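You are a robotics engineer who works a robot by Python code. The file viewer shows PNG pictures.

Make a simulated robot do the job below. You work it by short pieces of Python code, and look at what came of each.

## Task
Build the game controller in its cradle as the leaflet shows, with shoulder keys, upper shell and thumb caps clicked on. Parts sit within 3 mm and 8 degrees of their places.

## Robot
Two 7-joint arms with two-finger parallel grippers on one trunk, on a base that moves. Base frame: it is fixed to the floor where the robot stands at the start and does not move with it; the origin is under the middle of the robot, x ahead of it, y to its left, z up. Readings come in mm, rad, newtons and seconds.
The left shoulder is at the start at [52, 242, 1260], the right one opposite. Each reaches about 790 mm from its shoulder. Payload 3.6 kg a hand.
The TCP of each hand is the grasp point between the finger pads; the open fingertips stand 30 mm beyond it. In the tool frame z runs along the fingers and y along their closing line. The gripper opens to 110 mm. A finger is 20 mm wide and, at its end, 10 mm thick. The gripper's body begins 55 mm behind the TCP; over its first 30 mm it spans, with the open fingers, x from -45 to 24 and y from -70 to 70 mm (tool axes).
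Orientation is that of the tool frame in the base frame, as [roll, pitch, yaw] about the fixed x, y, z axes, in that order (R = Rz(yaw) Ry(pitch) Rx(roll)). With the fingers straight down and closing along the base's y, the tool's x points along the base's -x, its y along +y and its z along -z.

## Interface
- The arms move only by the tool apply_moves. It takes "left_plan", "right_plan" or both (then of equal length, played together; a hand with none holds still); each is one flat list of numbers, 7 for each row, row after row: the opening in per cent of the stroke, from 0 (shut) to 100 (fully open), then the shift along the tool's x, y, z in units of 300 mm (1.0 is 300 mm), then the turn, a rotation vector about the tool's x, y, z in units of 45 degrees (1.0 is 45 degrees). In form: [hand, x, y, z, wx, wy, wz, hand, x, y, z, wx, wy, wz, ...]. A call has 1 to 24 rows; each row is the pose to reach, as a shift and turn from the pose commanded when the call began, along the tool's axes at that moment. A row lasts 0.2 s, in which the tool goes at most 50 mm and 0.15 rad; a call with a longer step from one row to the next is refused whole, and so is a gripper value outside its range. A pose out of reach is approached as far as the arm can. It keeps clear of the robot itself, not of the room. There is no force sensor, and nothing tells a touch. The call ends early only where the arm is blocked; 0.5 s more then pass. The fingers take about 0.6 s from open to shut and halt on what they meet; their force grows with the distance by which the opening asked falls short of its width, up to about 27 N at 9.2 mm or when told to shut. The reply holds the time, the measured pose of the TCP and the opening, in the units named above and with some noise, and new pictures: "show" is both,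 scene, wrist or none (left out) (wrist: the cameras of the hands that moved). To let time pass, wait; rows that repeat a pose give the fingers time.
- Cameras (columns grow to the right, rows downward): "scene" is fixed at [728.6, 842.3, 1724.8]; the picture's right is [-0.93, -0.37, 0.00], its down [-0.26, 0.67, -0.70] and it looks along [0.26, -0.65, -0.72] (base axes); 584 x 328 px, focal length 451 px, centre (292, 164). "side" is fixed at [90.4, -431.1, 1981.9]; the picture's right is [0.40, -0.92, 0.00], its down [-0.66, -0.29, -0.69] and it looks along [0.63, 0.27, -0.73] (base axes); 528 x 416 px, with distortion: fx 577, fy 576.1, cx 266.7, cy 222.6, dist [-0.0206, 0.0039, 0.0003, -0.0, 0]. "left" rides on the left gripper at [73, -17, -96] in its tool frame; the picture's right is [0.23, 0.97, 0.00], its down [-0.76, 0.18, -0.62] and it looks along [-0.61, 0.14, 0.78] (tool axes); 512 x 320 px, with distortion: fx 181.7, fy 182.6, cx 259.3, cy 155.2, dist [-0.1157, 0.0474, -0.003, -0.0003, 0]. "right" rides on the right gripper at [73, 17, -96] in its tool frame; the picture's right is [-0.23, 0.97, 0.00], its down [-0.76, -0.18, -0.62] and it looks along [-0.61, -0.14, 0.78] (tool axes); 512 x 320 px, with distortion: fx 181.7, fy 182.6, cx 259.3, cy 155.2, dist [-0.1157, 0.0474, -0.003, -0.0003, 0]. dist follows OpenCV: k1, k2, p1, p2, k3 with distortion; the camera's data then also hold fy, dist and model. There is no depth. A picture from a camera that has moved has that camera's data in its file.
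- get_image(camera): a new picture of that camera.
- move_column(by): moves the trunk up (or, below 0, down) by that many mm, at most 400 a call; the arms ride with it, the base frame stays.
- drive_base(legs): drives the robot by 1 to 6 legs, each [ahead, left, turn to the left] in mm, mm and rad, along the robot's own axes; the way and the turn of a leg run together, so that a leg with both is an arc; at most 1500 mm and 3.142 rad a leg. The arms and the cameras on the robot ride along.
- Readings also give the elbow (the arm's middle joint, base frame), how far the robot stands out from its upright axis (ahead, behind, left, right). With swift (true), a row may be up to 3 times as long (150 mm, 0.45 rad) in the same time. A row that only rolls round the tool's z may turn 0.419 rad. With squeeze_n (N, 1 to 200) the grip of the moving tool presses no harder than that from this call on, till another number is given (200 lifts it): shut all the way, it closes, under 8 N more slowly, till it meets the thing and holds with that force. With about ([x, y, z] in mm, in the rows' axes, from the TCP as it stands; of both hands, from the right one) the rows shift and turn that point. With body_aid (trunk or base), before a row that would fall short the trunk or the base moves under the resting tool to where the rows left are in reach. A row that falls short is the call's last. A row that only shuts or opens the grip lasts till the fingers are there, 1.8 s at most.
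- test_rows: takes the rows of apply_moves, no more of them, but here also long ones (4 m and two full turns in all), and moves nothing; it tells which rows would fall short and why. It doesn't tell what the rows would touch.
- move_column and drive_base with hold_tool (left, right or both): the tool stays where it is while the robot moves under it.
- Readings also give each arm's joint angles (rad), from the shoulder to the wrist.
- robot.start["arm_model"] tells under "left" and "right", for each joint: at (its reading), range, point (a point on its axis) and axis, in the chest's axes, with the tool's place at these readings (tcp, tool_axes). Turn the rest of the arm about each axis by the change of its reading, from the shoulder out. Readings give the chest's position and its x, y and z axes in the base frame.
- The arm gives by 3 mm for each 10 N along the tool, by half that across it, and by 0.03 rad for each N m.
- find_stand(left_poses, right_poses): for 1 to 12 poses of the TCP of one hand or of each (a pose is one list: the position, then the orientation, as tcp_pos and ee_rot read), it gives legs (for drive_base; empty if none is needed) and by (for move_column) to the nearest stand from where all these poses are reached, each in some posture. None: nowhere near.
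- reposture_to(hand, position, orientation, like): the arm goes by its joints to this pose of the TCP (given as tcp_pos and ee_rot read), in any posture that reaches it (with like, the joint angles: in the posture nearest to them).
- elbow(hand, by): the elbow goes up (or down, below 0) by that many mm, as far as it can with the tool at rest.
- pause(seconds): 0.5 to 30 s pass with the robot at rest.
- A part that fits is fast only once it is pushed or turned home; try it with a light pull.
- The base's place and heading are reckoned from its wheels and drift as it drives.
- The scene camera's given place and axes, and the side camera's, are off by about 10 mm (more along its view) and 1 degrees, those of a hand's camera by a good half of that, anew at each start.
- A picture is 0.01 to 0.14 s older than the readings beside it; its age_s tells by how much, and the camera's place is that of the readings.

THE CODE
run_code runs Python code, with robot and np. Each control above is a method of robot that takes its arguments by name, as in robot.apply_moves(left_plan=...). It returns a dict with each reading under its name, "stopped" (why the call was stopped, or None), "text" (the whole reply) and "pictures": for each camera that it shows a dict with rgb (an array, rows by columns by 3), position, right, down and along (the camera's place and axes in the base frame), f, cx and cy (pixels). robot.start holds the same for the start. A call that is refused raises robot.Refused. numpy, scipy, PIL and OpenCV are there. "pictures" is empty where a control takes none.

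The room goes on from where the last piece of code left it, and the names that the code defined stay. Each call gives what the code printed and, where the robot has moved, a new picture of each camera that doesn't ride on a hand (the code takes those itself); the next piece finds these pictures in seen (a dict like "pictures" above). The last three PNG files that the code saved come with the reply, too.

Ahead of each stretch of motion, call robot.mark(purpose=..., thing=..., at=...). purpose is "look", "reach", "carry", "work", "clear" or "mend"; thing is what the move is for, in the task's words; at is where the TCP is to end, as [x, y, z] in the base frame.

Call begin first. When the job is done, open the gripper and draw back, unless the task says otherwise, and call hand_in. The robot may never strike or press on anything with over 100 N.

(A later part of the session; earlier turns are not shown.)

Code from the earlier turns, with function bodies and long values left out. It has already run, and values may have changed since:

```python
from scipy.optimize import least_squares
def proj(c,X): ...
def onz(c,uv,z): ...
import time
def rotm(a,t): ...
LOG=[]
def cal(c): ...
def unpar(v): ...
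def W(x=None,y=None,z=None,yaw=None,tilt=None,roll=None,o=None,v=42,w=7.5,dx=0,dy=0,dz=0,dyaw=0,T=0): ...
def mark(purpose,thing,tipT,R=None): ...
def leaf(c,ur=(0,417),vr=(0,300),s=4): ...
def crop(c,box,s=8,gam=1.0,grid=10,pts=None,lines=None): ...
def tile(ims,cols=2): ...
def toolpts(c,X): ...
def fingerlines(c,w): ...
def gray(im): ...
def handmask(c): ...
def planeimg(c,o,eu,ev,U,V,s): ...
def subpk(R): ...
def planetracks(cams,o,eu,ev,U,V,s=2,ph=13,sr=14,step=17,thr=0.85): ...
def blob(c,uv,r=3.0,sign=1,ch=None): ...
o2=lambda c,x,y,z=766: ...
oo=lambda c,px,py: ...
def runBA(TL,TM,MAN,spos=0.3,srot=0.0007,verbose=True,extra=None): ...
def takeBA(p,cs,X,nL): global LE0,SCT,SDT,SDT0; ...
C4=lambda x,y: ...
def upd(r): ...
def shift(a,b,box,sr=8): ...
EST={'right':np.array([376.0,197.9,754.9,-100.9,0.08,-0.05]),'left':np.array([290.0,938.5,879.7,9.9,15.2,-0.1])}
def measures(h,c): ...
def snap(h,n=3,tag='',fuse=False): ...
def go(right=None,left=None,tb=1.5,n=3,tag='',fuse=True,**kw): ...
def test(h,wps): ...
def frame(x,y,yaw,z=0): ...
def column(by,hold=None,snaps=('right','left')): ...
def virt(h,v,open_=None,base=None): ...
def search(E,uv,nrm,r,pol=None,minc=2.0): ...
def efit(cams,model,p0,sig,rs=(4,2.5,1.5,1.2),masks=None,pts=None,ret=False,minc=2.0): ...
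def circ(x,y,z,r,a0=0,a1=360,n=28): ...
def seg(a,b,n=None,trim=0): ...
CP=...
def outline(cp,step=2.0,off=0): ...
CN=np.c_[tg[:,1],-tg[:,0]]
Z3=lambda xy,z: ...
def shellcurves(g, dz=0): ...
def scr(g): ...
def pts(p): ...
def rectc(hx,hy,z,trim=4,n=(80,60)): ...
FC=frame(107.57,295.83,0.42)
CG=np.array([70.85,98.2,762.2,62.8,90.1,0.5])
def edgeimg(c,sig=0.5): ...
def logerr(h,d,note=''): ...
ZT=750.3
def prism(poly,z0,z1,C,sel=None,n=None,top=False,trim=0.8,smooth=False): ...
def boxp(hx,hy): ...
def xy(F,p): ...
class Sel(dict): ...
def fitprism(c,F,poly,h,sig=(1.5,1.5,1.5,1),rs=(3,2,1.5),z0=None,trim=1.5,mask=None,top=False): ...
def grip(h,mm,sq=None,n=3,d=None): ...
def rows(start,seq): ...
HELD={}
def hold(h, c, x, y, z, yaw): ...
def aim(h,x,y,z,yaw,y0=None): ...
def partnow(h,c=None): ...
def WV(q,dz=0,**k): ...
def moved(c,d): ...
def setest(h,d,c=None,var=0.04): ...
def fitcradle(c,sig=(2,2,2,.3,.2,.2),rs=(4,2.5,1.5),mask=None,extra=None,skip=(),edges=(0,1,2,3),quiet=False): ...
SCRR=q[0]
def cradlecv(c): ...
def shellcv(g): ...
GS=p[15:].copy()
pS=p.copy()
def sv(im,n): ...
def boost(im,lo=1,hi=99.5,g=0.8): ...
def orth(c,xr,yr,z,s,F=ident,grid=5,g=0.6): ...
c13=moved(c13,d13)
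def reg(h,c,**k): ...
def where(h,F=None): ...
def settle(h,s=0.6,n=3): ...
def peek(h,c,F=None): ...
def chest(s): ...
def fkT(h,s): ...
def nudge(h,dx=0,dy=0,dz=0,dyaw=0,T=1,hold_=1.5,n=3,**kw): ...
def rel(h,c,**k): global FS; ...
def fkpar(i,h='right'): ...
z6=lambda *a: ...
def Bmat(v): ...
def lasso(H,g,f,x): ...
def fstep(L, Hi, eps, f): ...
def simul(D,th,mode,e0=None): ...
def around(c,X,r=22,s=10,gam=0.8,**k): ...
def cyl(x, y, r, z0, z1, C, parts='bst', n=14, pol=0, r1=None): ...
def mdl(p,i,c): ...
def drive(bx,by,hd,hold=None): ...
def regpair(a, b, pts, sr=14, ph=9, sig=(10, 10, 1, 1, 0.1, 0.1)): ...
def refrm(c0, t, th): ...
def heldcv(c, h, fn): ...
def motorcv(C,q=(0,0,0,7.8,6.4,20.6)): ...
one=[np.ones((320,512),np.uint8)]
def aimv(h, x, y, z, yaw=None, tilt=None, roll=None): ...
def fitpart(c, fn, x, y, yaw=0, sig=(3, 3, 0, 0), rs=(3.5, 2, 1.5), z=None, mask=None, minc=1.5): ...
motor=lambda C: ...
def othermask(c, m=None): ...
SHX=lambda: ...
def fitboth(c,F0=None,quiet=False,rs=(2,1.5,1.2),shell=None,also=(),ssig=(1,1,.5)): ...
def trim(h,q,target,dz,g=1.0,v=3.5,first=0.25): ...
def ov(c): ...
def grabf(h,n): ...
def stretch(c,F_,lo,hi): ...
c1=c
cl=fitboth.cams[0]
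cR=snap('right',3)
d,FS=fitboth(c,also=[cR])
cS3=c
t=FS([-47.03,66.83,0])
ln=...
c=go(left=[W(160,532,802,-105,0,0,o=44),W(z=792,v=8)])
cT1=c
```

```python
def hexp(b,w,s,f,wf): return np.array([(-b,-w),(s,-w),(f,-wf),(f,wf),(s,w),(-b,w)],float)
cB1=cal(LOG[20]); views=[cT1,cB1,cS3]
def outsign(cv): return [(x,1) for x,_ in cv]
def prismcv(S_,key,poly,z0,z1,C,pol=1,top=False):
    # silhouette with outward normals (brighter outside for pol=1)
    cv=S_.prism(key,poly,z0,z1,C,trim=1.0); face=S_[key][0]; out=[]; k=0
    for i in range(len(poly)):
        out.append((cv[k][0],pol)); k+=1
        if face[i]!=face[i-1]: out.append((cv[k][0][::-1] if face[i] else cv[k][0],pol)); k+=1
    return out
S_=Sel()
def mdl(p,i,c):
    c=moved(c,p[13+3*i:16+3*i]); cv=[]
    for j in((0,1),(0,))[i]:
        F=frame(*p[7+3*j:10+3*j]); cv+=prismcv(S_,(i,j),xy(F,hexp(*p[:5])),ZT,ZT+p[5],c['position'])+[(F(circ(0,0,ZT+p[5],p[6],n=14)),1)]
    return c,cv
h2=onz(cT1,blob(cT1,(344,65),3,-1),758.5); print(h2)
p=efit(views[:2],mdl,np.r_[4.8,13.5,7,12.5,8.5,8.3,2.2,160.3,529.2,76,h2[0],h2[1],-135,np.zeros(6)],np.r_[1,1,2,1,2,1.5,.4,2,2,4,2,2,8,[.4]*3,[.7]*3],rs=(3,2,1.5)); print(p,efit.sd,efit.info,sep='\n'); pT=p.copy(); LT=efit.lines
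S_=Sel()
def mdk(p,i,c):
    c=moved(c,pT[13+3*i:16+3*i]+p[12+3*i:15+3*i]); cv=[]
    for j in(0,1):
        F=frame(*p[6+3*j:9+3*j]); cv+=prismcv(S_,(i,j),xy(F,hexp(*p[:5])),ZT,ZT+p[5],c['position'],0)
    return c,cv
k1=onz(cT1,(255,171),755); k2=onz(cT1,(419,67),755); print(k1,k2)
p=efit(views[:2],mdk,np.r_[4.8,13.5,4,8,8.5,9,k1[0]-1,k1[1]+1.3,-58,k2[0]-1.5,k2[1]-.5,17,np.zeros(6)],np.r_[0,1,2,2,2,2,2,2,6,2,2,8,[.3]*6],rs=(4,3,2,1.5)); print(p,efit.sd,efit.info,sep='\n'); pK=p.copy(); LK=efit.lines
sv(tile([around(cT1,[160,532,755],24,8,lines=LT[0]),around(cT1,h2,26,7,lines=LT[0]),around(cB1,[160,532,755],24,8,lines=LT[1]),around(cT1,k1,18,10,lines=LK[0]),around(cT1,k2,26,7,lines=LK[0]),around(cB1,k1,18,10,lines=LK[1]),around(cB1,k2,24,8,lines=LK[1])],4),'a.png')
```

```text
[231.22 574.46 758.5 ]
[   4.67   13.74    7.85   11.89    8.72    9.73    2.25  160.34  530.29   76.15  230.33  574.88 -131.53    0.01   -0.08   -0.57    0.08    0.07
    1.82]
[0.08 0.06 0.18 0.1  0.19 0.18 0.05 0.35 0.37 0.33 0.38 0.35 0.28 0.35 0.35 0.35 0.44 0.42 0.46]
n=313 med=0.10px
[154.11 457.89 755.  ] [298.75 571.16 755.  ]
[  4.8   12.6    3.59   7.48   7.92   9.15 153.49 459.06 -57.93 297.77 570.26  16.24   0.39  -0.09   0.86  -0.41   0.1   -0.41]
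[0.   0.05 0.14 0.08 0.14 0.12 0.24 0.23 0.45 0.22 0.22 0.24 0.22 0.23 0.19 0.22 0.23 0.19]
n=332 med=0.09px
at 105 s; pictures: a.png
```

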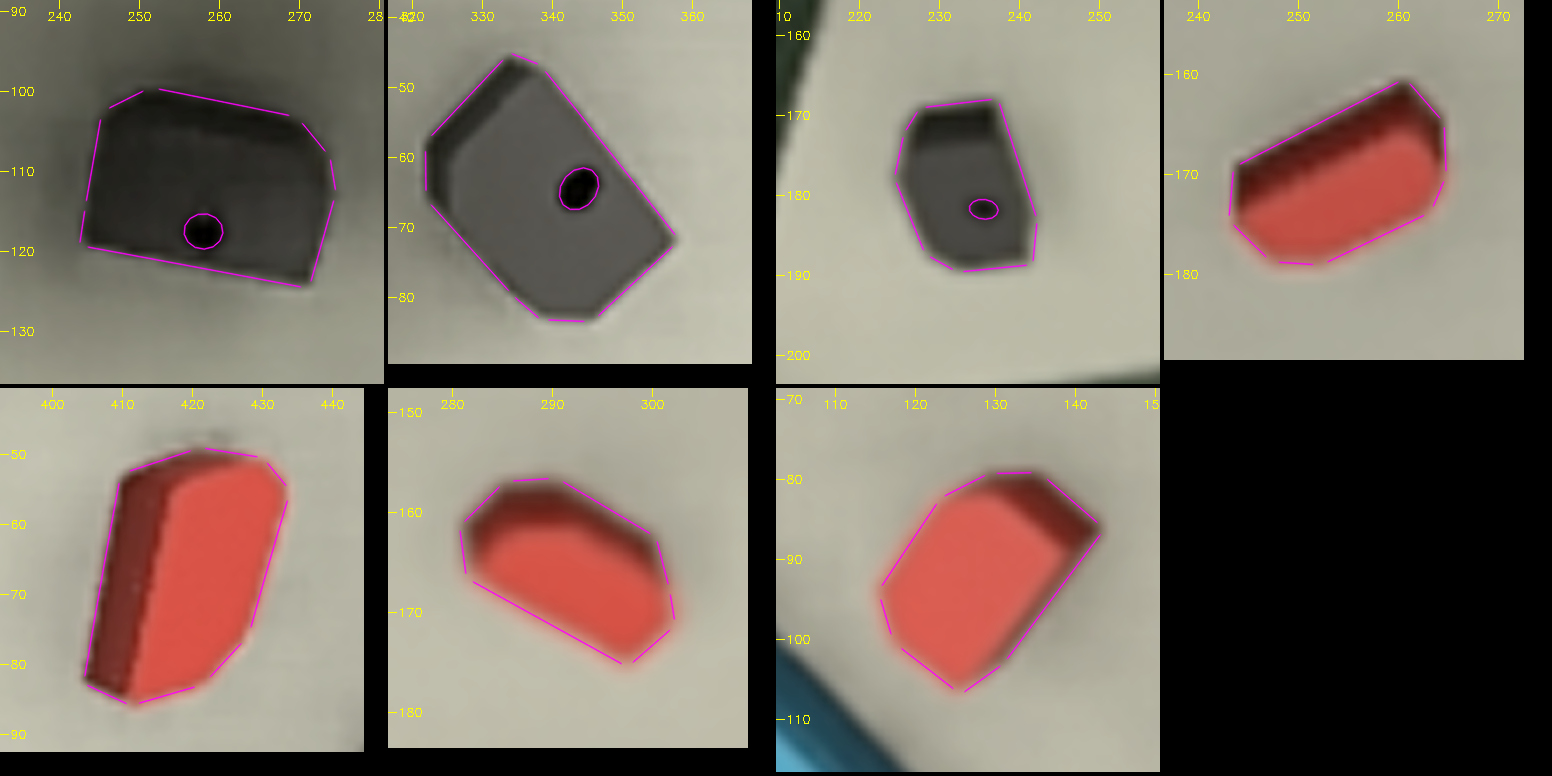

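```python
setest('left',pT[13:16]*0.5,cT1,0.2); TG=pT[:7].copy(); KG=pK[:6].copy()
FT=frame(*pT[7:10]); g=FT([6.8,0,0]); yw=pT[9]-180
def trigcv(C,g=TG): return prismcv(Sel(),0,hexp(*g[:5]),0,g[5],C)+[(circ(0,0,g[5],g[6],n=16),1)]
c=go(left=[W(g[0],g[1],770,yw,0,0,o=38,v=18),W(z=758,v=10),W(z=754,v=3.5)]); cT2=c
q=fitpart(c,trigcv,pT[7],pT[8],pT[9],sig=(2,2,1,2),mask=one[0]); print('tip in part frame',frame(q[0],q[1],q[3],q[2]).inv(EST['left'][:3]),EST['left'][3]-q[3]); l_=efit.lines[0]
V=[(c13,frame(*pS[:3]))]
for i in(19,38,44,46,68):
    c_=cal(LOG[i]); d_,F_=fitboth(c_,F0={19:frame(*pS[:3]),38:frame(*FC([8.6,0,0])[:2],.35),44:frame(*FC([8.6,0,0])[:2],.35),46:frame(*FC([8.6,0,0])[:2],.35),68:FS}[i],quiet=True); V.append((fitboth.cams[0],F_))
ims=[around(c,[pT[7],pT[8],755],30,5,lines=l_)]
for c_,F_ in V: ims.append(around(c_,F_([41,-44,771]),15,10,0.6,lines=[proj(c_,F_(x)) for x,_ in cyl(41,-44,1.6,762,777,F_.inv(c_['position']),'bst')]))
ims.append(around(V[1][0],V[1][1]([41,44,771]),15,10,0.6,lines=[proj(V[1][0],V[1][1](x)) for x,_ in cyl(41,44,1.6,762,777,V[1][1].inv(V[1][0]['position']),'bst')]))
sv(tile(ims,4),'a.png')
```

```text
left #70 t=106.7 rows=6 est [ 162.24  536.95  754.51 -103.83    0.     -0.03] meas-pred [ 0.73  0.16  1.4   0.06  0.   -0.1 ] open 37.6 q [ 0.79  0.97 -1.46  2.01  1.26 -1.48  0.26] chz 1240.9
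part [160.89 529.84 750.45  75.8 ] sd [0.05 0.21 0.31 0.38] n=106 med=0.10px
tip in part frame [7.23 0.44 4.07] -179.62684725527035
at 107 s; pictures: scene, side, a.png
```

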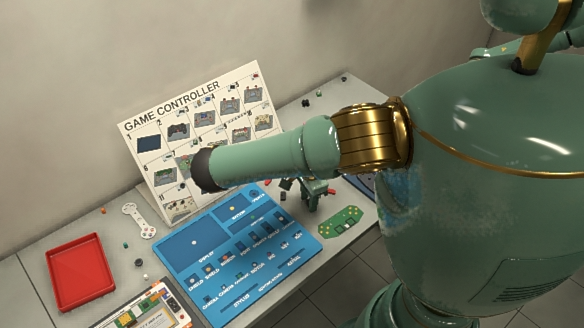

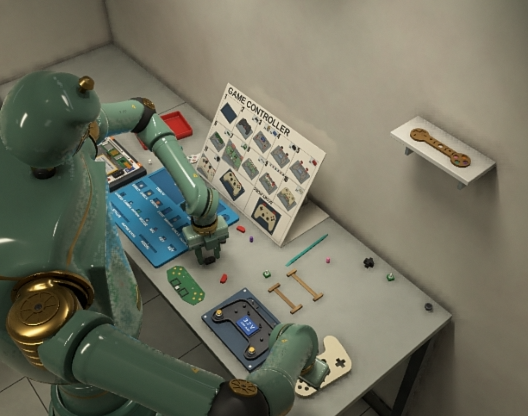

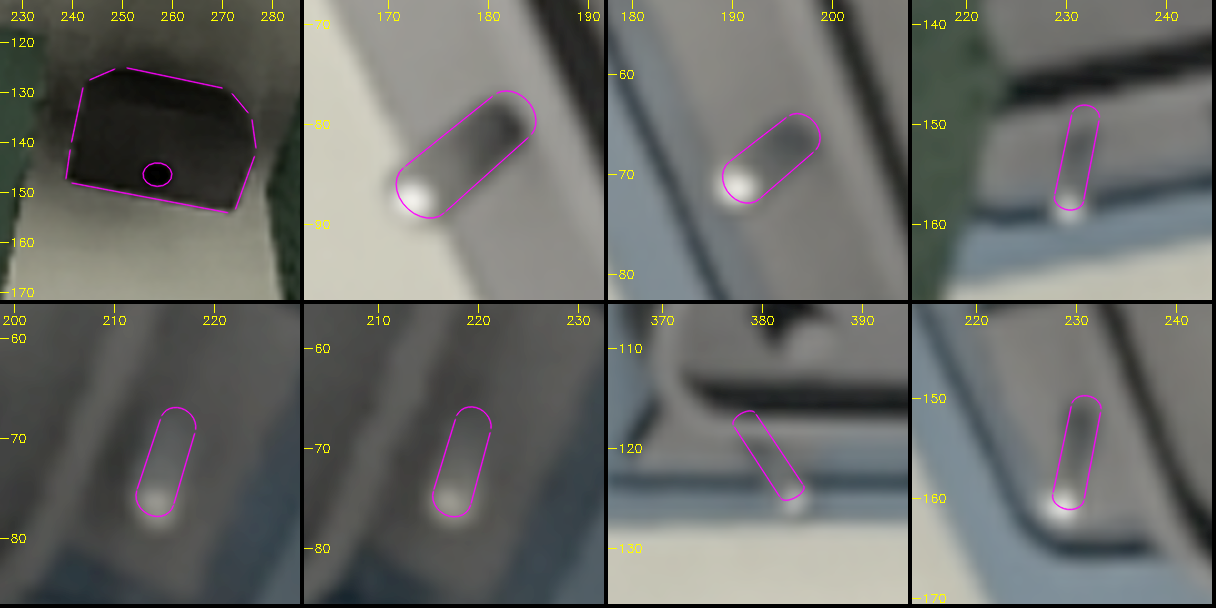

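```python
ob=[(V[i],-1,uv) for i,uv in enumerate([(172.4,87.4),(190.2,71.3),(230.3,158.3),(214.1,76.4),(217.2,75.8),(383,125.3)])]+[(V[1],1,(228.4,161))]
ob=[(v,s,blob(v[0],uv,2.2)) for v,s,uv in ob]
so=least_squares(lambda x:np.concatenate([proj(v[0],v[1]([x[0],s*x[1],x[2]]))[0]-uv for v,s,uv in ob]),[41,44,778]); print(so.x,so.fun)
PIN=so.x.copy()
e=rotm([0,0,1],np.radians(q[3]))@np.array([-0.3,-0.4,-0.4])
c=grip('left',0,14,d=list(e)); q=fitpart(c,trigcv,q[0],q[1],q[3],z=750.4,sig=(2,2,0.3,2),mask=one[0]); hold('left',c,*q); cT3=c
sv(around(c,q[:3]+[0,0,5],30,8,0.6,lines=efit.lines[0]),'a.png')
```

```text
[ 41.35  43.76 779.46] [-0.58  0.77 -0.5   0.59  0.01  0.46 -0.1   0.58  0.1   0.72  0.73 -5.46  0.03  0.46]
left #71 t=107.6 grip -> 27.2 meas-pred [ 0.72 -0.28  0.02  0.1   0.04 -0.14]
part [161.27 530.01 750.45  76.34] sd [0.08 0.18 0.26 0.4 ] n=97 med=0.21px
held [-6.67  0.33  3.66]
at 108 s; pictures: scene, side, a.png
```

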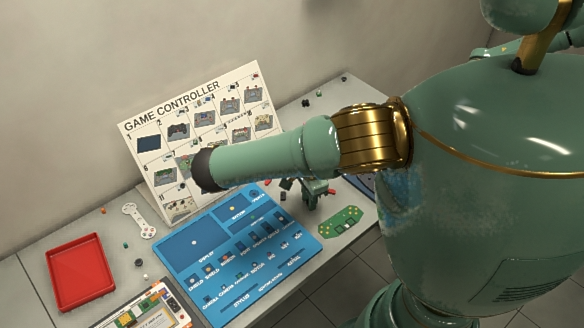

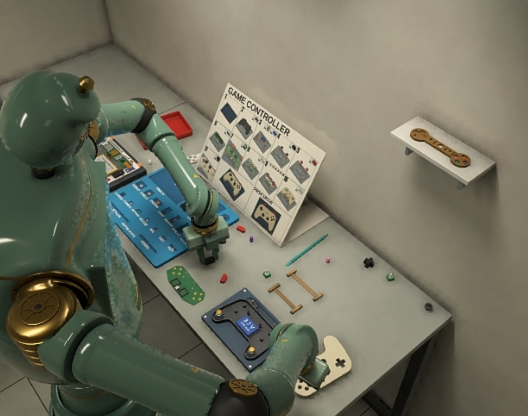

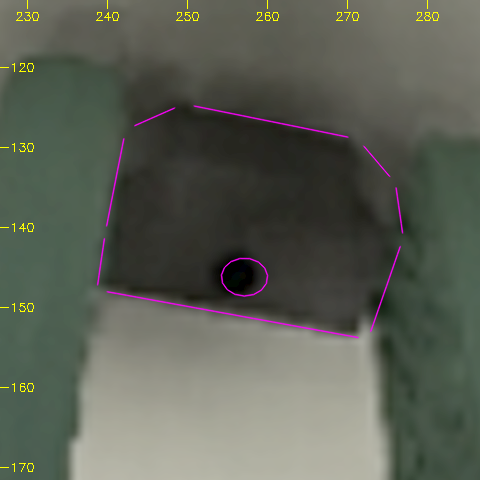

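```python
ob.pop(5); so=least_squares(lambda x:np.concatenate([proj(v[0],v[1]([x[0],s*x[1],x[2]]))[0]-uv for v,s,uv in ob]),[41,44,778]); print(so.x,so.fun); PIN=so.x.copy()
def hexheld(C,g,hole=True):
    b,w,s,f,wf,h=g[:6]; front=C[0]>0; t=1.2
    zf,zb=(0,h) if front else (h,0)
    cv=[(seg((f,-wf,zf),(f,wf,zf),14,t),0),(seg((-b,w-2,zb),(-b,-w+2,zb),20,t),0),(seg((s,-w,zf),(f,-wf,zf),5,1.5),0),(seg((f,wf,zf),(s,w,zf),5,1.5),0)]
    if hole: cv+=[(circ(0,0,h,g[6],n=16),1)]*2
    return cv
q=fitpart(c,lambda C:hexheld(C,TG),q[0],q[1],q[3],z=750.4,sig=(2,2,0.2,0.5),mask=one[0]); hold('left',c,*q)
t=FS([PIN[0],-PIN[1],0]); tg=aim('left',t[0],t[1],779,FS.a[2],-180); print(tg)
mark('carry','trigger',tg-[0,0,17,0,0,0])
c=go(left=[W(z=785,v=25),W(175,400,820,-150),WV(tg,36),WV(tg,16,v=14),WV(tg,11,v=4)],fuse=False); cR=snap('right',3); d,q=rel('left',c,also=[cR]); cl,cr=fitboth.cams
pn=partnow('left',cl)[0]
pin=lambda c_,s: [proj(c_,FS(x)) for x,_ in cyl(PIN[0],s*PIN[1],1.5,762,778,FS.inv(c_['position']),'bst')]
hl=lambda c_,fn: [(proj(c_,x),1) for x,_ in heldcv(cl,'left',fn)]
sv(tile([crop(cl,(180,80,340,180),6,0.6,lines=pin(cl,-1)+hl(cl,lambda C:hexheld(C,TG))),around(cr,pn,30,10,0.6,lines=pin(cr,-1)+hl(cr,lambda C:hexheld(C,TG)))]),'a.png')
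```

```text
[ 41.29  43.85 778.47] [ 0.1   0.04 -0.07  0.11  0.04 -0.15 -0.03  0.11  0.15  0.25  0.23 -0.12]
part [160.32 530.23 750.45  76.22] sd [0.08 0.14 0.19 0.38] n=70 med=0.12px
held [-6.68 -0.65  3.67]
[ 164.5   250.38  782.67 -180.76    0.     -0.03]
left #72 t=111.2 rows=16 est [ 164.5   250.38  793.67 -180.76    0.     -0.03] meas-pred [-0.95 -0.12 -0.5  -0.03 -0.15  0.35] open 27.2 q [ 1.09  0.11 -1.46  1.27  1.52 -1.72 -0.96] chz 1240.9
err [-2.13 -1.29 -1.26  0.   -0.52  0.2 ] shell in cradle [10.25 -0.42] -0.7 sd [0.05 0.06 0.05] n=1185 med=0.22px
   part in shell [ 38.13 -45.49 788.68] ypr [-0.43 -0.52 -0.2 ]
at 111 s; pictures: scene, side, a.png
```

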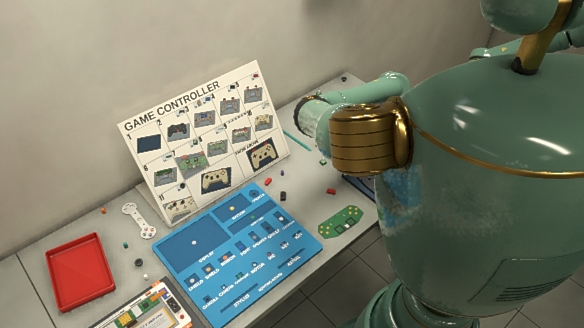

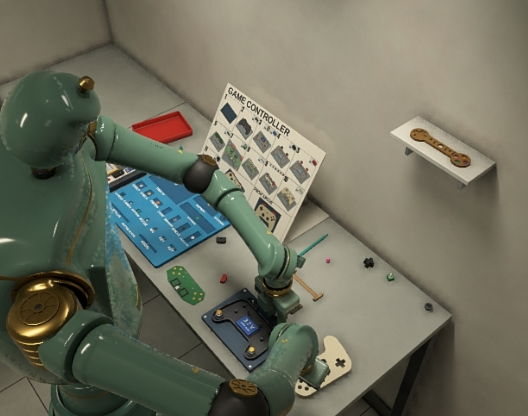

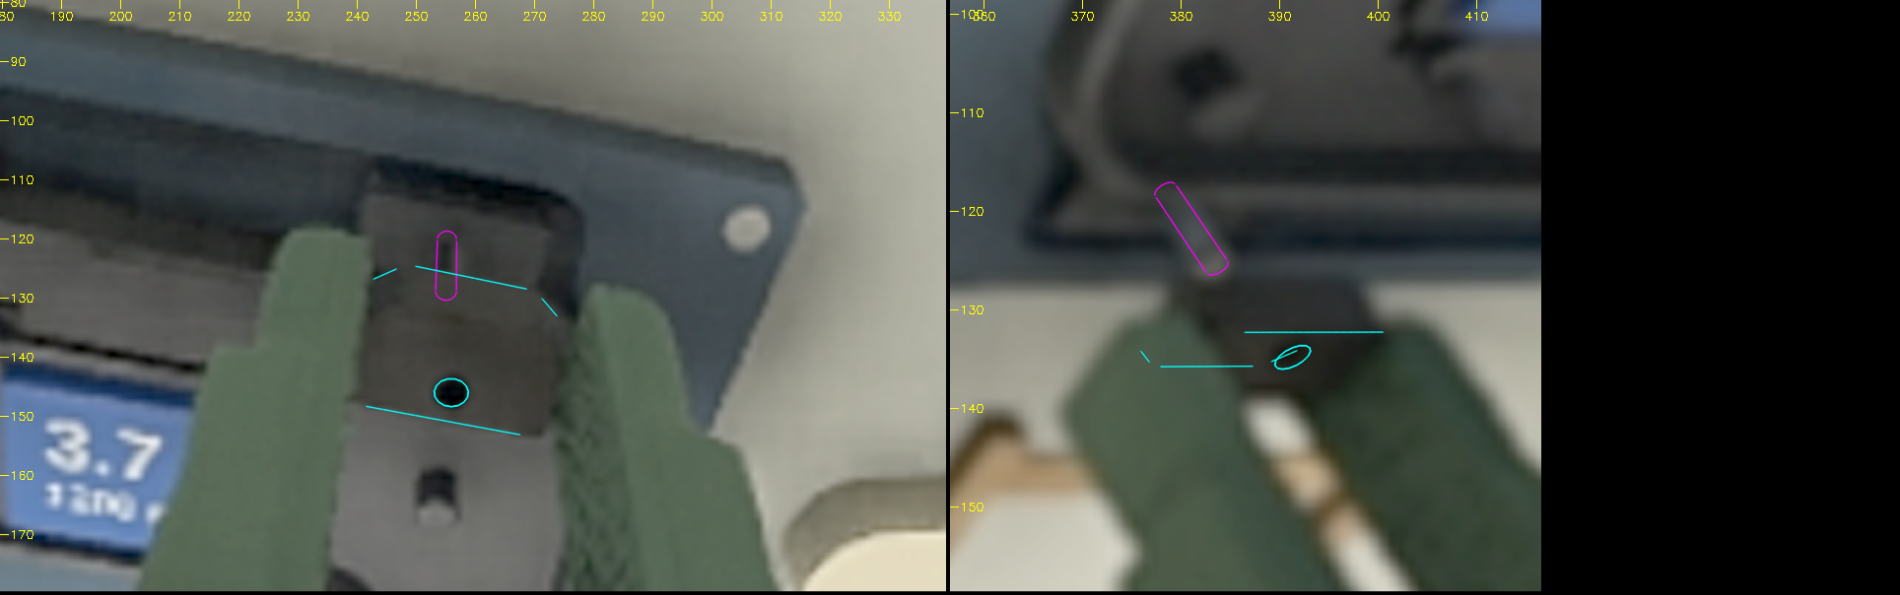

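```python
cR8=dict(cr); cR8['rgb']=grabf('right',10).round().astype(np.uint8); cL8=dict(cl); cL8['rgb']=grabf('left',8).round().astype(np.uint8)
Fp=lambda c_,h='left': (c_['p']+c_['R']@HELD[h][0],c_['R']@HELD[h][1])
o,Rp=Fp(cl); b,w,s,f,wf,hh,hr=TG
cvR=[(seg((-b,w,0),(-b,-w,0),20,1.5),0),(circ(0,0,hh,hr,n=12),1),(seg((f,-wf,hh),(f,wf,hh),10,1),0)]
cvL=[hexheld(Rp.T@(cl['position']-o),TG)[k] for k in(1,4,5)]
q=efit([cL8,cR8],lambda q,i,c:(c,[((x+q)@Rp.T+o,s_) for x,s_ in (cvL,cvR)[i]]),np.zeros(3),[2,2,2],masks=one*2,rs=(1.5,1.2),minc=1); print(q,efit.sd,efit.info); L_=efit.lines
st_=lambda c_,hi: stretch(c_,c_['rgb'].astype(float),0,hi)
sv(tile([around(st_(cR8,70),pn-[0,0,5],17,16,1,lines=L_[1]+[(x,1) for x in pin(cr,-1)]),around(st_(cR8,70),pn-[0,0,5],17,16,1),crop(st_(cL8,50),(238,105,276,143),14,lines=pin(cl,-1)+[(proj(cl,FS(np.array([[35.8,-29,761.7],[48.2,-29,761.7],[48.2,-58.7,761.7],[35.8,-58.7,761.7]]))),1)])],3),'a.png')
```

```text
[-0.29 -0.07 -0.23] [0.08 0.07 0.11] n=89 med=0.10px
at 111 s; pictures: a.png
```

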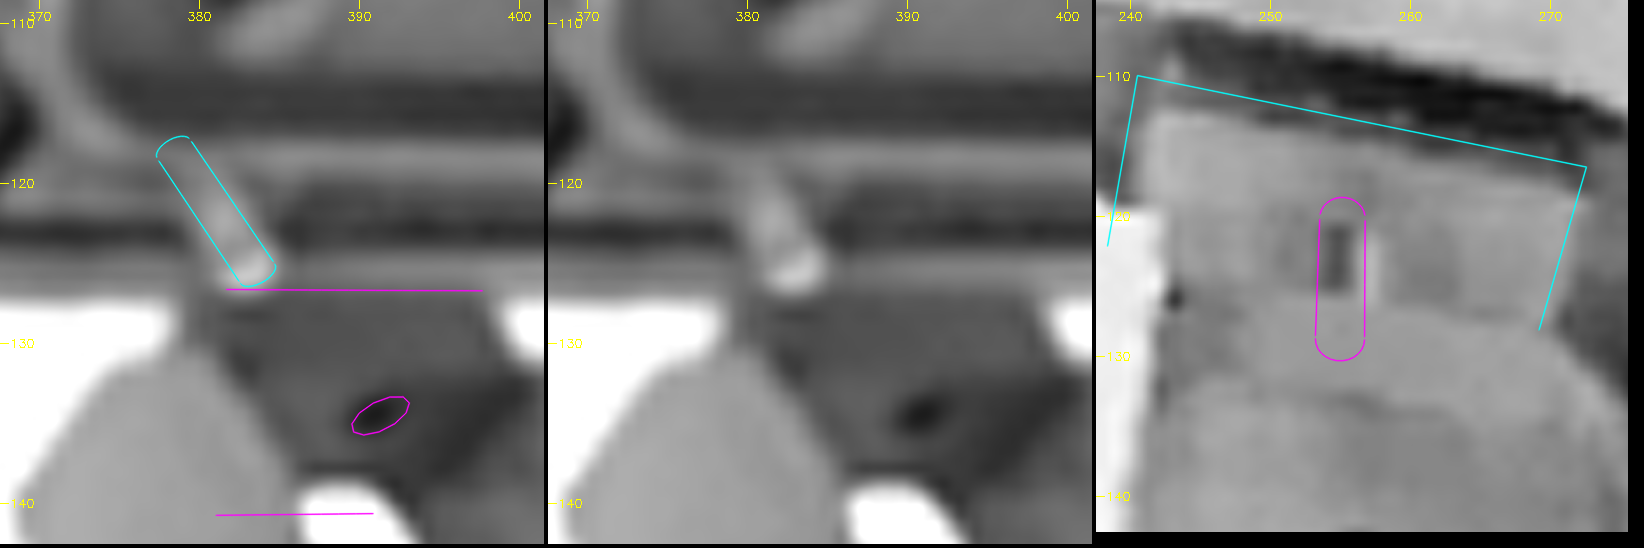

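```python
S=FC(scr(CG))
def allov(c_): return [proj(c_,FS(x)) for x,_ in shellcv(GS)]+[(proj(c_,x),1) for x,_ in cradlecv(c_)+[(circ(*S[k],SCRR),0) for k in range(4)]]
sv(crop(cL8,(110,65,340,215),7,0.55,lines=allov(cL8)),'a.png'); sv(crop(cR8,(330,0,512,140),7,0.55,lines=allov(cR8)),'b.png')
```

```text
at 111 s; pictures: a.png, b.png
```

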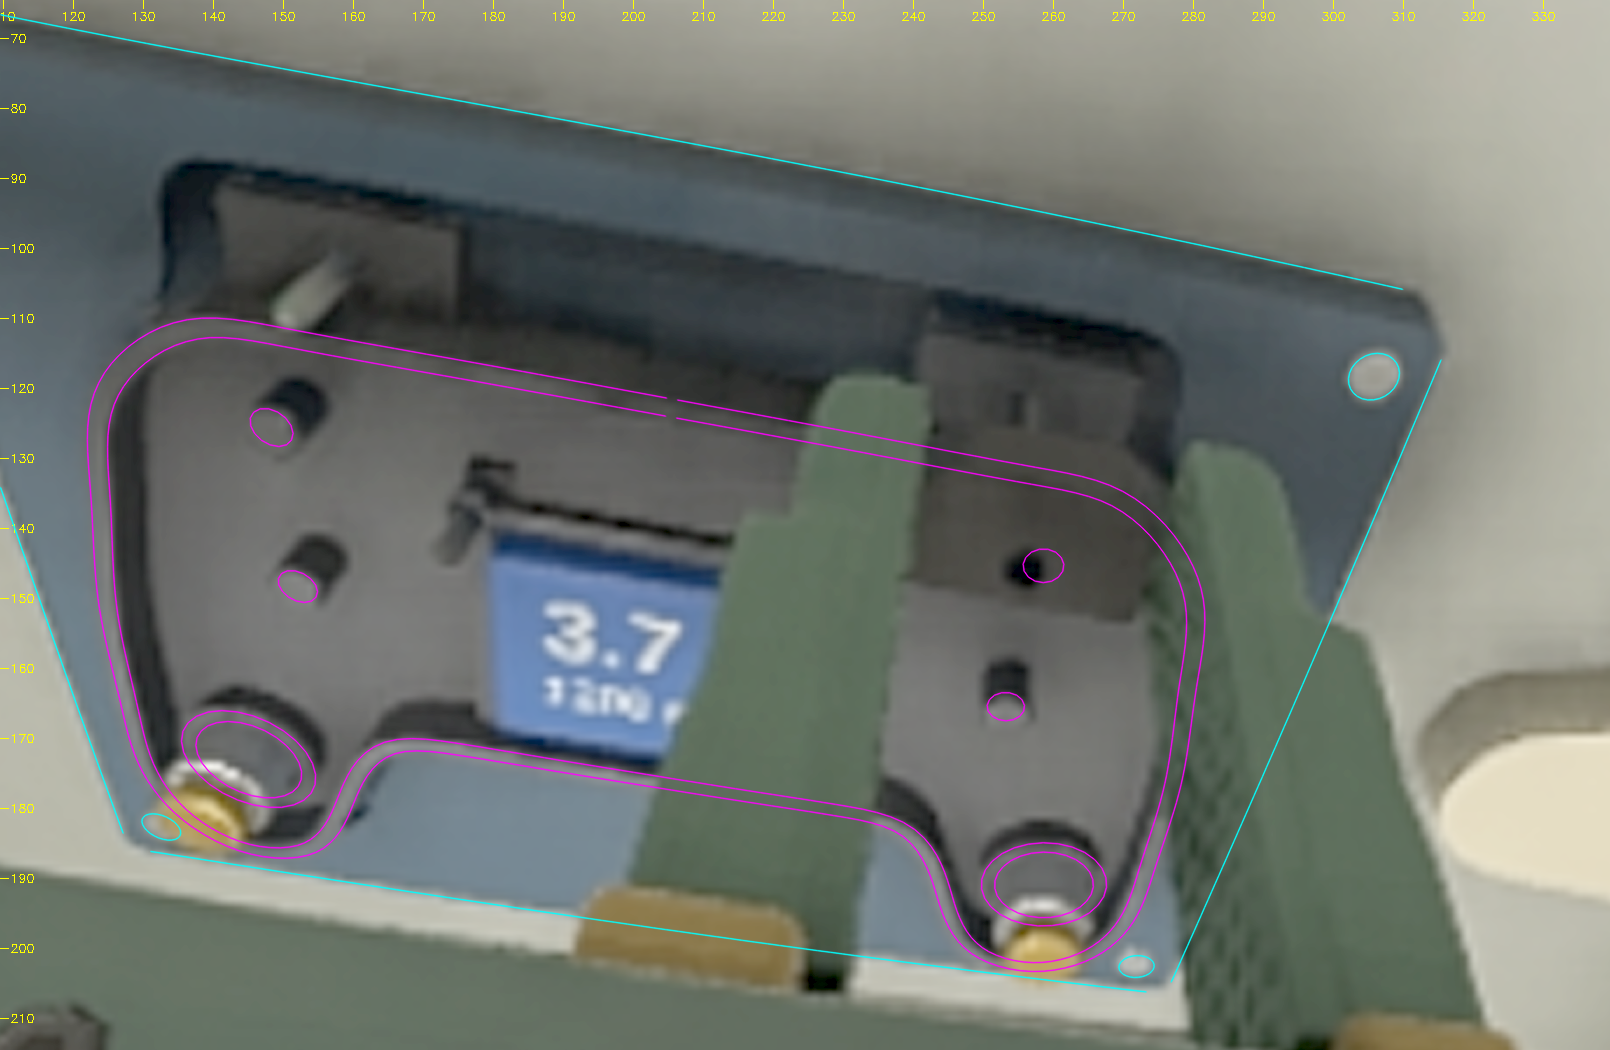

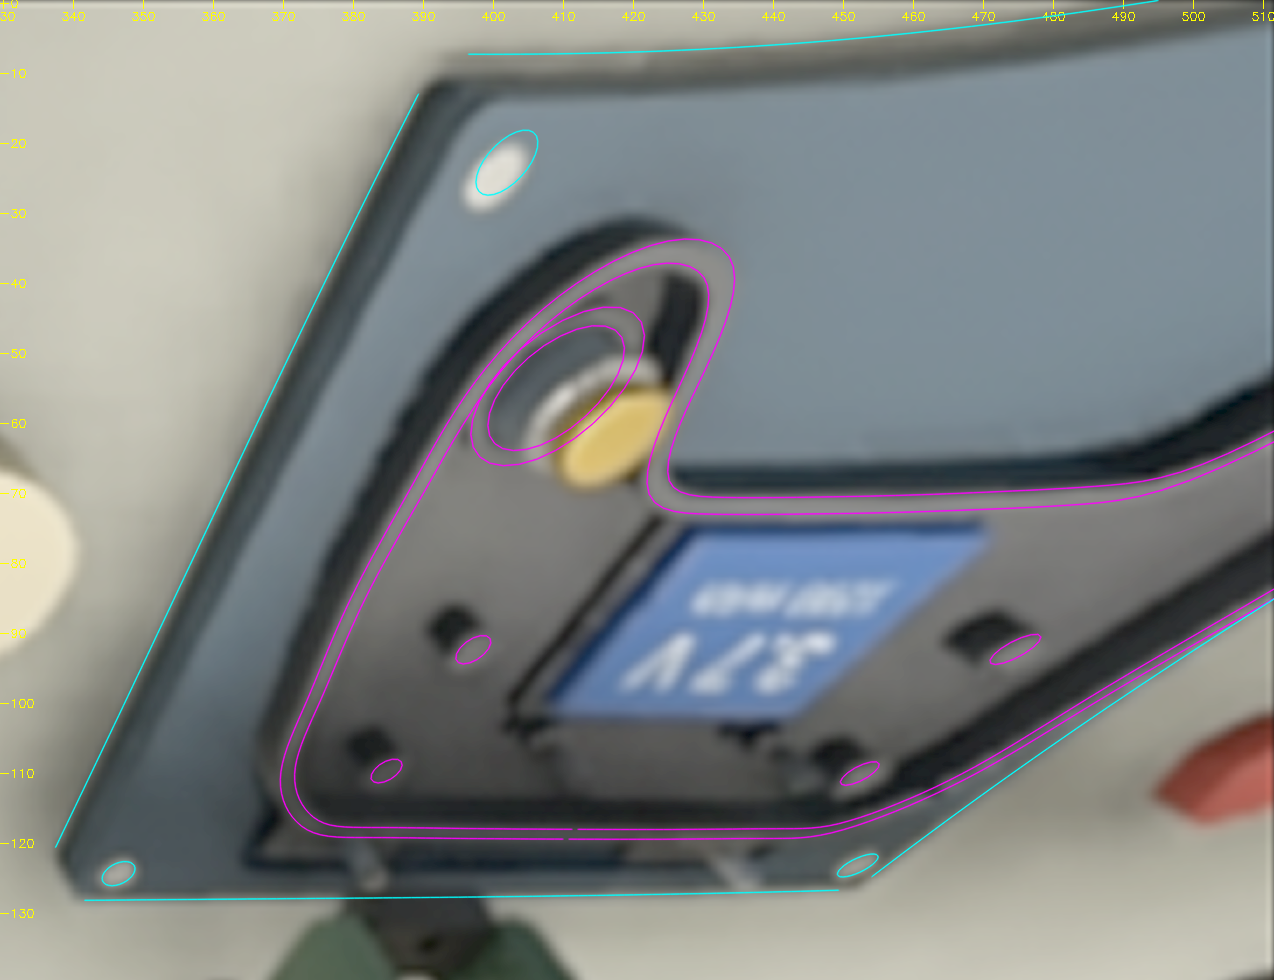

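```python
def efit(cams,model,p0,sig,rs=(4,2.5,1.5,1.2),masks=None,pts=None,minc=2.0,deps=None,its=3):
    p=np.array(p0,float); p0=p.copy(); sig=np.array(sig,float); fr=np.where(sig>0)[0]
    Es=[edgeimg(c) for c in cams]; Ms=masks or [handmask(c) for c in cams]
    def pr(p,i):
        c,cv=model(p,i,cams[i]); n=np.cumsum([len(x[0]) for x in cv]); return proj(c,np.concatenate([x[0] for x in cv])),n,cv
    for r in rs:
        D=[]
        for i in range(len(cams)):
            uv,n,cv=pr(p,i); parts=np.split(uv,n[:-1]); tg=np.concatenate([np.gradient(u,axis=0) for u in parts]); tg/=np.linalg.norm(tg,axis=1,keepdims=True)+1e-9
            nrm=np.c_[-tg[:,1],tg[:,0]]; pol=np.concatenate([np.broadcast_to(x[1],len(x[0])) for x in cv]); wt=np.concatenate([np.broadcast_to(x[2] if len(x)>2 else 1.,len(x[0])) for x in cv])
            H_,W_=Ms[i].shape; ii=np.round(np.clip(uv,-5,999)).astype(int); ins=(ii[:,0]>2)&(ii[:,0]<W_-3)&(ii[:,1]>2)&(ii[:,1]<H_-3)&(wt>0)
            ins&=Ms[i][ii[:,1].clip(0,H_-1),ii[:,0].clip(0,W_-1)]>0
            off=np.zeros(len(uv)); m=np.zeros(len(uv))
            if ins.any(): off[ins],m[ins]=search(Es[i],uv[ins],nrm[ins],r,pol[ins],minc)
            ok=m>0; D.append((ok,(uv+off[:,None]*nrm)[ok],nrm[ok],np.clip(m[ok]/8,0,1)*wt[ok]))
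        def ri(q,i): ok,t,nrm,w=D[i]; return ((pr(q,i)[0][ok]-t)*nrm).sum(1)/0.3
        s=max(r/2.5,0.6)*1.5; h=np.minimum(sig,1)*1e-3
        for it in range(its):
            H=np.zeros((len(p),len(p))); g=np.zeros(len(p)); res=[]
            blocks=[(lambda q,i=i:ri(q,i),D[i][3],[j for j in (fr if deps is None else deps[i]) if sig[j]>0]) for i in range(len(cams))]+([(pts,None,list(fr))] if pts else [])
            for f,w,ix in blocks:
                e=f(p)
                if len(e)==0: continue
                J=np.zeros((len(e),len(ix)))
                for k,j in enumerate(ix): q=p.copy(); q[j]+=h[j]; J[:,k]=(f(q)-e)/h[j]
                if w is None: w2=np.ones(len(e))
                else: w2=w**2/(1+(e/s)**2); res.append(e*0.3)
                H[np.ix_(ix,ix)]+=J.T@(J*w2[:,None]); g[ix]+=J.T@(w2*e)
            Hf=H[np.ix_(fr,fr)]+np.diag(1/sig[fr]**2); p[fr]-=np.linalg.solve(Hf,g[fr]+(p-p0)[fr]/sig[fr]**2)
    sd=np.zeros(len(p)); sd[fr]=np.sqrt(np.diag(np.linalg.inv(Hf))); efit.res=res; res=np.concatenate(res) if res else np.array([9.])
    efit.sd=sd; efit.info='n=%d med=%.2fpx'%(len(res),np.median(np.abs(res))); efit.D=D; efit.lines=[]
    for i in range(len(cams)):
        uv,n,cv=pr(p,i); L=[]
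        for u,x in zip(np.split(uv,n[:-1]),cv):
            v=np.broadcast_to(x[2] if len(x)>2 else 1.,len(u))>0
            for k in np.split(np.arange(len(u)),np.where(np.diff(v.astype(int))!=0)[0]+1):
                if v[k[0]] and len(k)>1: L.append(u[k])
        efit.lines.append(L)
    return p
def facing(X,C):
    t=np.gradient(X[:,:2],axis=0); n=np.c_[t[:,1],-t[:,0]]; n/=np.linalg.norm(n,axis=1,keepdims=True); d=np.array(C)-X
    return (n*d[:,:2]).sum(1)/d[:,2]   # apparent width of the wall per mm of height; >0: the outer side faces the camera
def cradlecv(c,g=None):
    g=CG if g is None else g; C=FC.inv(c['position']); cv=[]
    for x in rectc(g[0],g[1],g[2],5,(60,44)):
        f=facing(x,C).mean(); cv.append((FC(x),-1,0.7) if f>0.25 else (FC(x),1,1. if f<0 else 0.))
    return cv+[(circ(*s,SCRR,n=20),-1,1.5) for s in FC(scr(g))]
GN=['rimz','ringx','ringy','ringz','ri','ro','p1x','p1y','p2x','p2y','postz','postr','wall','floor','tabx','taby0','taby1','tabz']
def shellcv(g,C,open_=True,tabs=(-1,1)):
    cp=CP+CN*g[18:,None]; cp[:3,0]=cp[1,0]; cp[-3:,0]=cp[-2,0]; o=Z3(outline(cp),g[0]); inn=Z3(outline(cp,off=-g[12]),g[0]); fo=facing(o,C); cv=[]
    nomot=(np.hypot(o[:,0]+47,np.abs(o[:,1])-67)>0)
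    cv.append((o,np.where(fo>0.2,-1,0),np.where(fo>0.2,1.,np.where((fo<0)&(o[:,0]<30),0.7,0.))))
    cv.append((inn,1,1.*(fo<-0.2)))
    if open_:
        for s in(-1,1):
            for x,y in(g[6:8],g[8:10]):
                cv+=[(a,1,1.) for a,_ in cyl(x,s*y,g[11],g[13]+0.5,g[10],C,'s')]; a=cyl(x,s*y,g[11],g[13],g[10],C,'n',n=9)[0][0]; cv.append((a,-1,1.))
    for s in tabs:
        y0,y1=sorted((s*g[15],s*g[16]))
        for a in(seg((37,y0,g[17]),(g[14],y0,g[17]),8,1),seg((g[14],y0,g[17]),(g[14],y1,g[17]),18,1.5),seg((g[14],y1,g[17]),(37,y1,g[17]),8,1)):
            hid=(C[0]<35)&((a[:,0]-35.8)<(35.8-C[0])/(C[2]-771)*10+1.5); cv.append((a,-1 if facing(a,C).mean()>0.15 else 0,1.*~hid))
    return cv
GS2=np.r_[GS[:13],761.9,48.2,29,58.7,761.8,GS[13:]]; GS2[11]=3.0
EP={19:0,25:0,29:0,38:1,44:1,46:1,48:1,56:2,58:2,67:3,68:3,72:3,73:3}; ids=list(EP); c0s=[cal(LOG[i]) for i in ids]; c0s[-2]['rgb']=cL8['rgb']; c0s[-1]['rgb']=cR8['rgb']
mk=[handmask(c_) for c_ in c0s]; mk[-1]=othermask(c0s[-1])
ds=[efit([c_],lambda q,i,c:(moved(c,q),cradlecv(c)),np.zeros(6),(2,2,2,.25,.2,.2),rs=(4,2.5,1.5),masks=[m]) for c_,m in zip(c0s,mk)]
for i,d_ in zip(ids,ds): print(i,LOG[i]['hand'],d_)
```

```text
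19 right [ 0.47  0.46 -1.01  0.17  0.29 -0.02]
25 right [-0.05  0.01  0.02  0.04  0.03  0.  ]
29 right [-0.04 -0.1   0.05  0.04 -0.    0.09]
38 right [ 0.06  0.02 -0.02  0.   -0.06 -0.01]
44 right [-1.54  0.76 -0.54  0.07 -0.04  0.04]
46 right [-2.66 -4.39 -0.94 -0.61  0.14  0.19]
48 right [ 0.27 -0.81 -0.61 -0.15  0.09 -0.05]
56 right [ 0.37  0.29 -1.1   0.09 -0.15  0.1 ]
58 left [-1.98  1.06 -1.48  0.09  0.12 -0.27]
67 left [ 0.12  0.04  0.18 -0.02 -0.06 -0.09]
68 right [ 0.41 -0.05 -0.32  0.04  0.    0.12]
72 left [-2.07 -1.   -1.02  0.03 -0.39  0.38]
73 right [ 0.4   0.03 -0.81  0.    0.    0.16]
at 111 s; pictures: none, as the robot has not moved
```

```python
c1s=[moved(c_,d_) for c_,d_ in zip(c0s,ds)]; nG=len(GS2); E0=np.array([[*FC([x,y,0])[:2],a+.42] for x,y,a in((9.15,.4,.07),(8.6,-.1,-.08),(8.3,-.15,-.2),(9.4,-.4,-1.1))])
o1=nG+6; o2_=o1+12
def mdl(p,i,c):
    F=frame(*p[o1+3*EP[ids[i]]:o1+3*EP[ids[i]]+3]); F0=frame(*E0[EP[ids[i]]])
    return moved(c,p[o2_+6*i:o2_+6*i+6]),cradlecv(c,p[nG:o1])+[(F(x[0]),)+x[1:] for x in shellcv(p[:nG],F0.inv(c['position']))]
deps=[list(range(o1))+list(range(o1+3*EP[k],o1+3*EP[k]+3))+list(range(o2_+6*i,o2_+6*i+6)) for i,k in enumerate(ids)]
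sg=np.r_[1,0,0,0,0,0,1,1,1,1,1,.3,.3,0,1.5,1,1,1,0,0.5,0,[1]*(len(CP)-6),0,.01,0,.5,.5,0,.05,.05,.4,[1,1,.5]*4,[1,1,1,.12,.12,.12]*len(ids)]
t0=time.time(); p=efit(c1s,mdl,np.r_[GS2,CG,E0.ravel(),np.zeros(6*len(ids))],sg,rs=(2.2,1.5,1.2),masks=mk,deps=deps,its=2); print(time.time()-t0,efit.info)
print({n:round(a,2) for n,a in zip(GN,p)},p[18:nG],'cradle',p[nG:o1]); 
for k in range(4): print(FC.inv([*p[o1+3*k:o1+3*k+2],0])[:2],p[o1+3*k+2]-.42)
for i,k in enumerate(ids):
    L=LOG[k]; tot=L['par']+ds[i]+p[o2_+6*i:o2_+6*i+6]; print(k,L['hand'],p[o2_+6*i:o2_+6*i+6],'fit-readings',tot-(L['pred']+L['dev']),np.median(np.abs(efit.res[i])).round(2))
pG=p.copy(); LG=efit.lines
sv(crop(c1s[-2],(110,65,340,215),6,0.55,lines=LG[-2]),'a.png')
```

```text
26.599714517593384 n=5126 med=0.11px
{'rimz': np.float64(770.9), 'ringx': np.float64(-47.03), 'ringy': np.float64(66.83), 'ringz': np.float64(767.82), 'ri': np.float64(8.55), 'ro': np.float64(10.85), 'p1x': np.float64(19.89), 'p1y': np.float64(51.93), 'p2x': np.float64(-5.97), 'p2y': np.float64(52.01), 'postz': np.float64(771.33), 'postr': np.float64(3.78), 'wall': np.float64(2.77), 'floor': np.float64(761.9), 'tabx': np.float64(48.92), 'taby0': np.float64(29.08), 'taby1': np.float64(58.49), 'tabz': np.float64(763.52)} [ 0.3   0.17  0.3   0.31 -0.18  0.29  0.25  0.62 -0.03 -0.16 -0.38  0.18  0.2   0.49  0.52  0.09  0.3  -0.18  0.3 ] cradle [ 70.92  98.07 762.2   62.87  90.06   0.1 ]
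[9.11 0.36] 0.05660619780020093
[ 8.47 -0.22] -0.19113641089139768
[8.38 0.15] -0.2955599270160309
[ 9.49 -0.53] -1.2469840346221461
19 right [-0.01  0.32  0.08 -0.1  -0.18  0.01] fit-readings [-0.13 -0.74 -0.95 -0.04  0.19 -0.05] 0.15
25 right [-0.03  0.11 -0.2  -0.04  0.09 -0.08] fit-readings [-0.13  0.63 -1.52  0.01 -0.1  -0.09] 0.1
29 right [-0.06 -0.05 -0.21 -0.    0.09  0.  ] fit-readings [ 0.57  1.05 -0.24 -0.03 -0.18  0.05] 0.1
38 right [-0.14 -0.1  -0.1  -0.04  0.12  0.04] fit-readings [ 0.56  0.28  0.2  -0.11 -0.17 -0.08] 0.09
44 right [ 0.06  0.2   0.06 -0.01 -0.02  0.02] fit-readings [-1.    1.12 -0.98  0.02 -0.02  0.06] 0.12
46 right [ 0.21  0.14 -0.26 -0.08 -0.01 -0.12] fit-readings [-2.45 -4.25 -1.21 -0.69  0.13  0.08] 0.13
48 right [-0.12  0.3  -0.03 -0.01 -0.04  0.05] fit-readings [ 0.39 -0.03 -1.5   0.01  0.16 -0.03] 0.07
56 right [-0.16  0.12 -0.32 -0.05  0.06 -0.03] fit-readings [ 0.05  0.43 -1.23  0.02 -0.08  0.06] 0.12
58 left [ 0.   -0.06 -0.44 -0.   -0.    0.04] fit-readings [-0.92  0.23 -2.19  0.24  0.24  0.01] 0.13
67 left [-0.16  0.04 -0.44  0.01  0.12  0.06] fit-readings [-0.49  0.85 -0.67  0.24 -0.14 -0.08] 0.11
68 right [-0.51  0.21 -0.33 -0.11  0.13 -0.06] fit-readings [-0.26  0.58 -1.36  0.01 -0.01  0.09] 0.12
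72 left [ 0.   -0.2  -0.53 -0.03 -0.02 -0.16] fit-readings [-1.12 -1.07 -1.05  0.04 -0.25 -0.13] 0.13
73 right [-0.42  0.07 -0.04 -0.07  0.07 -0.06] fit-readings [-0.15  0.52 -1.44  0.01 -0.01  0.13] 0.12
at 111 s; pictures: a.png
```

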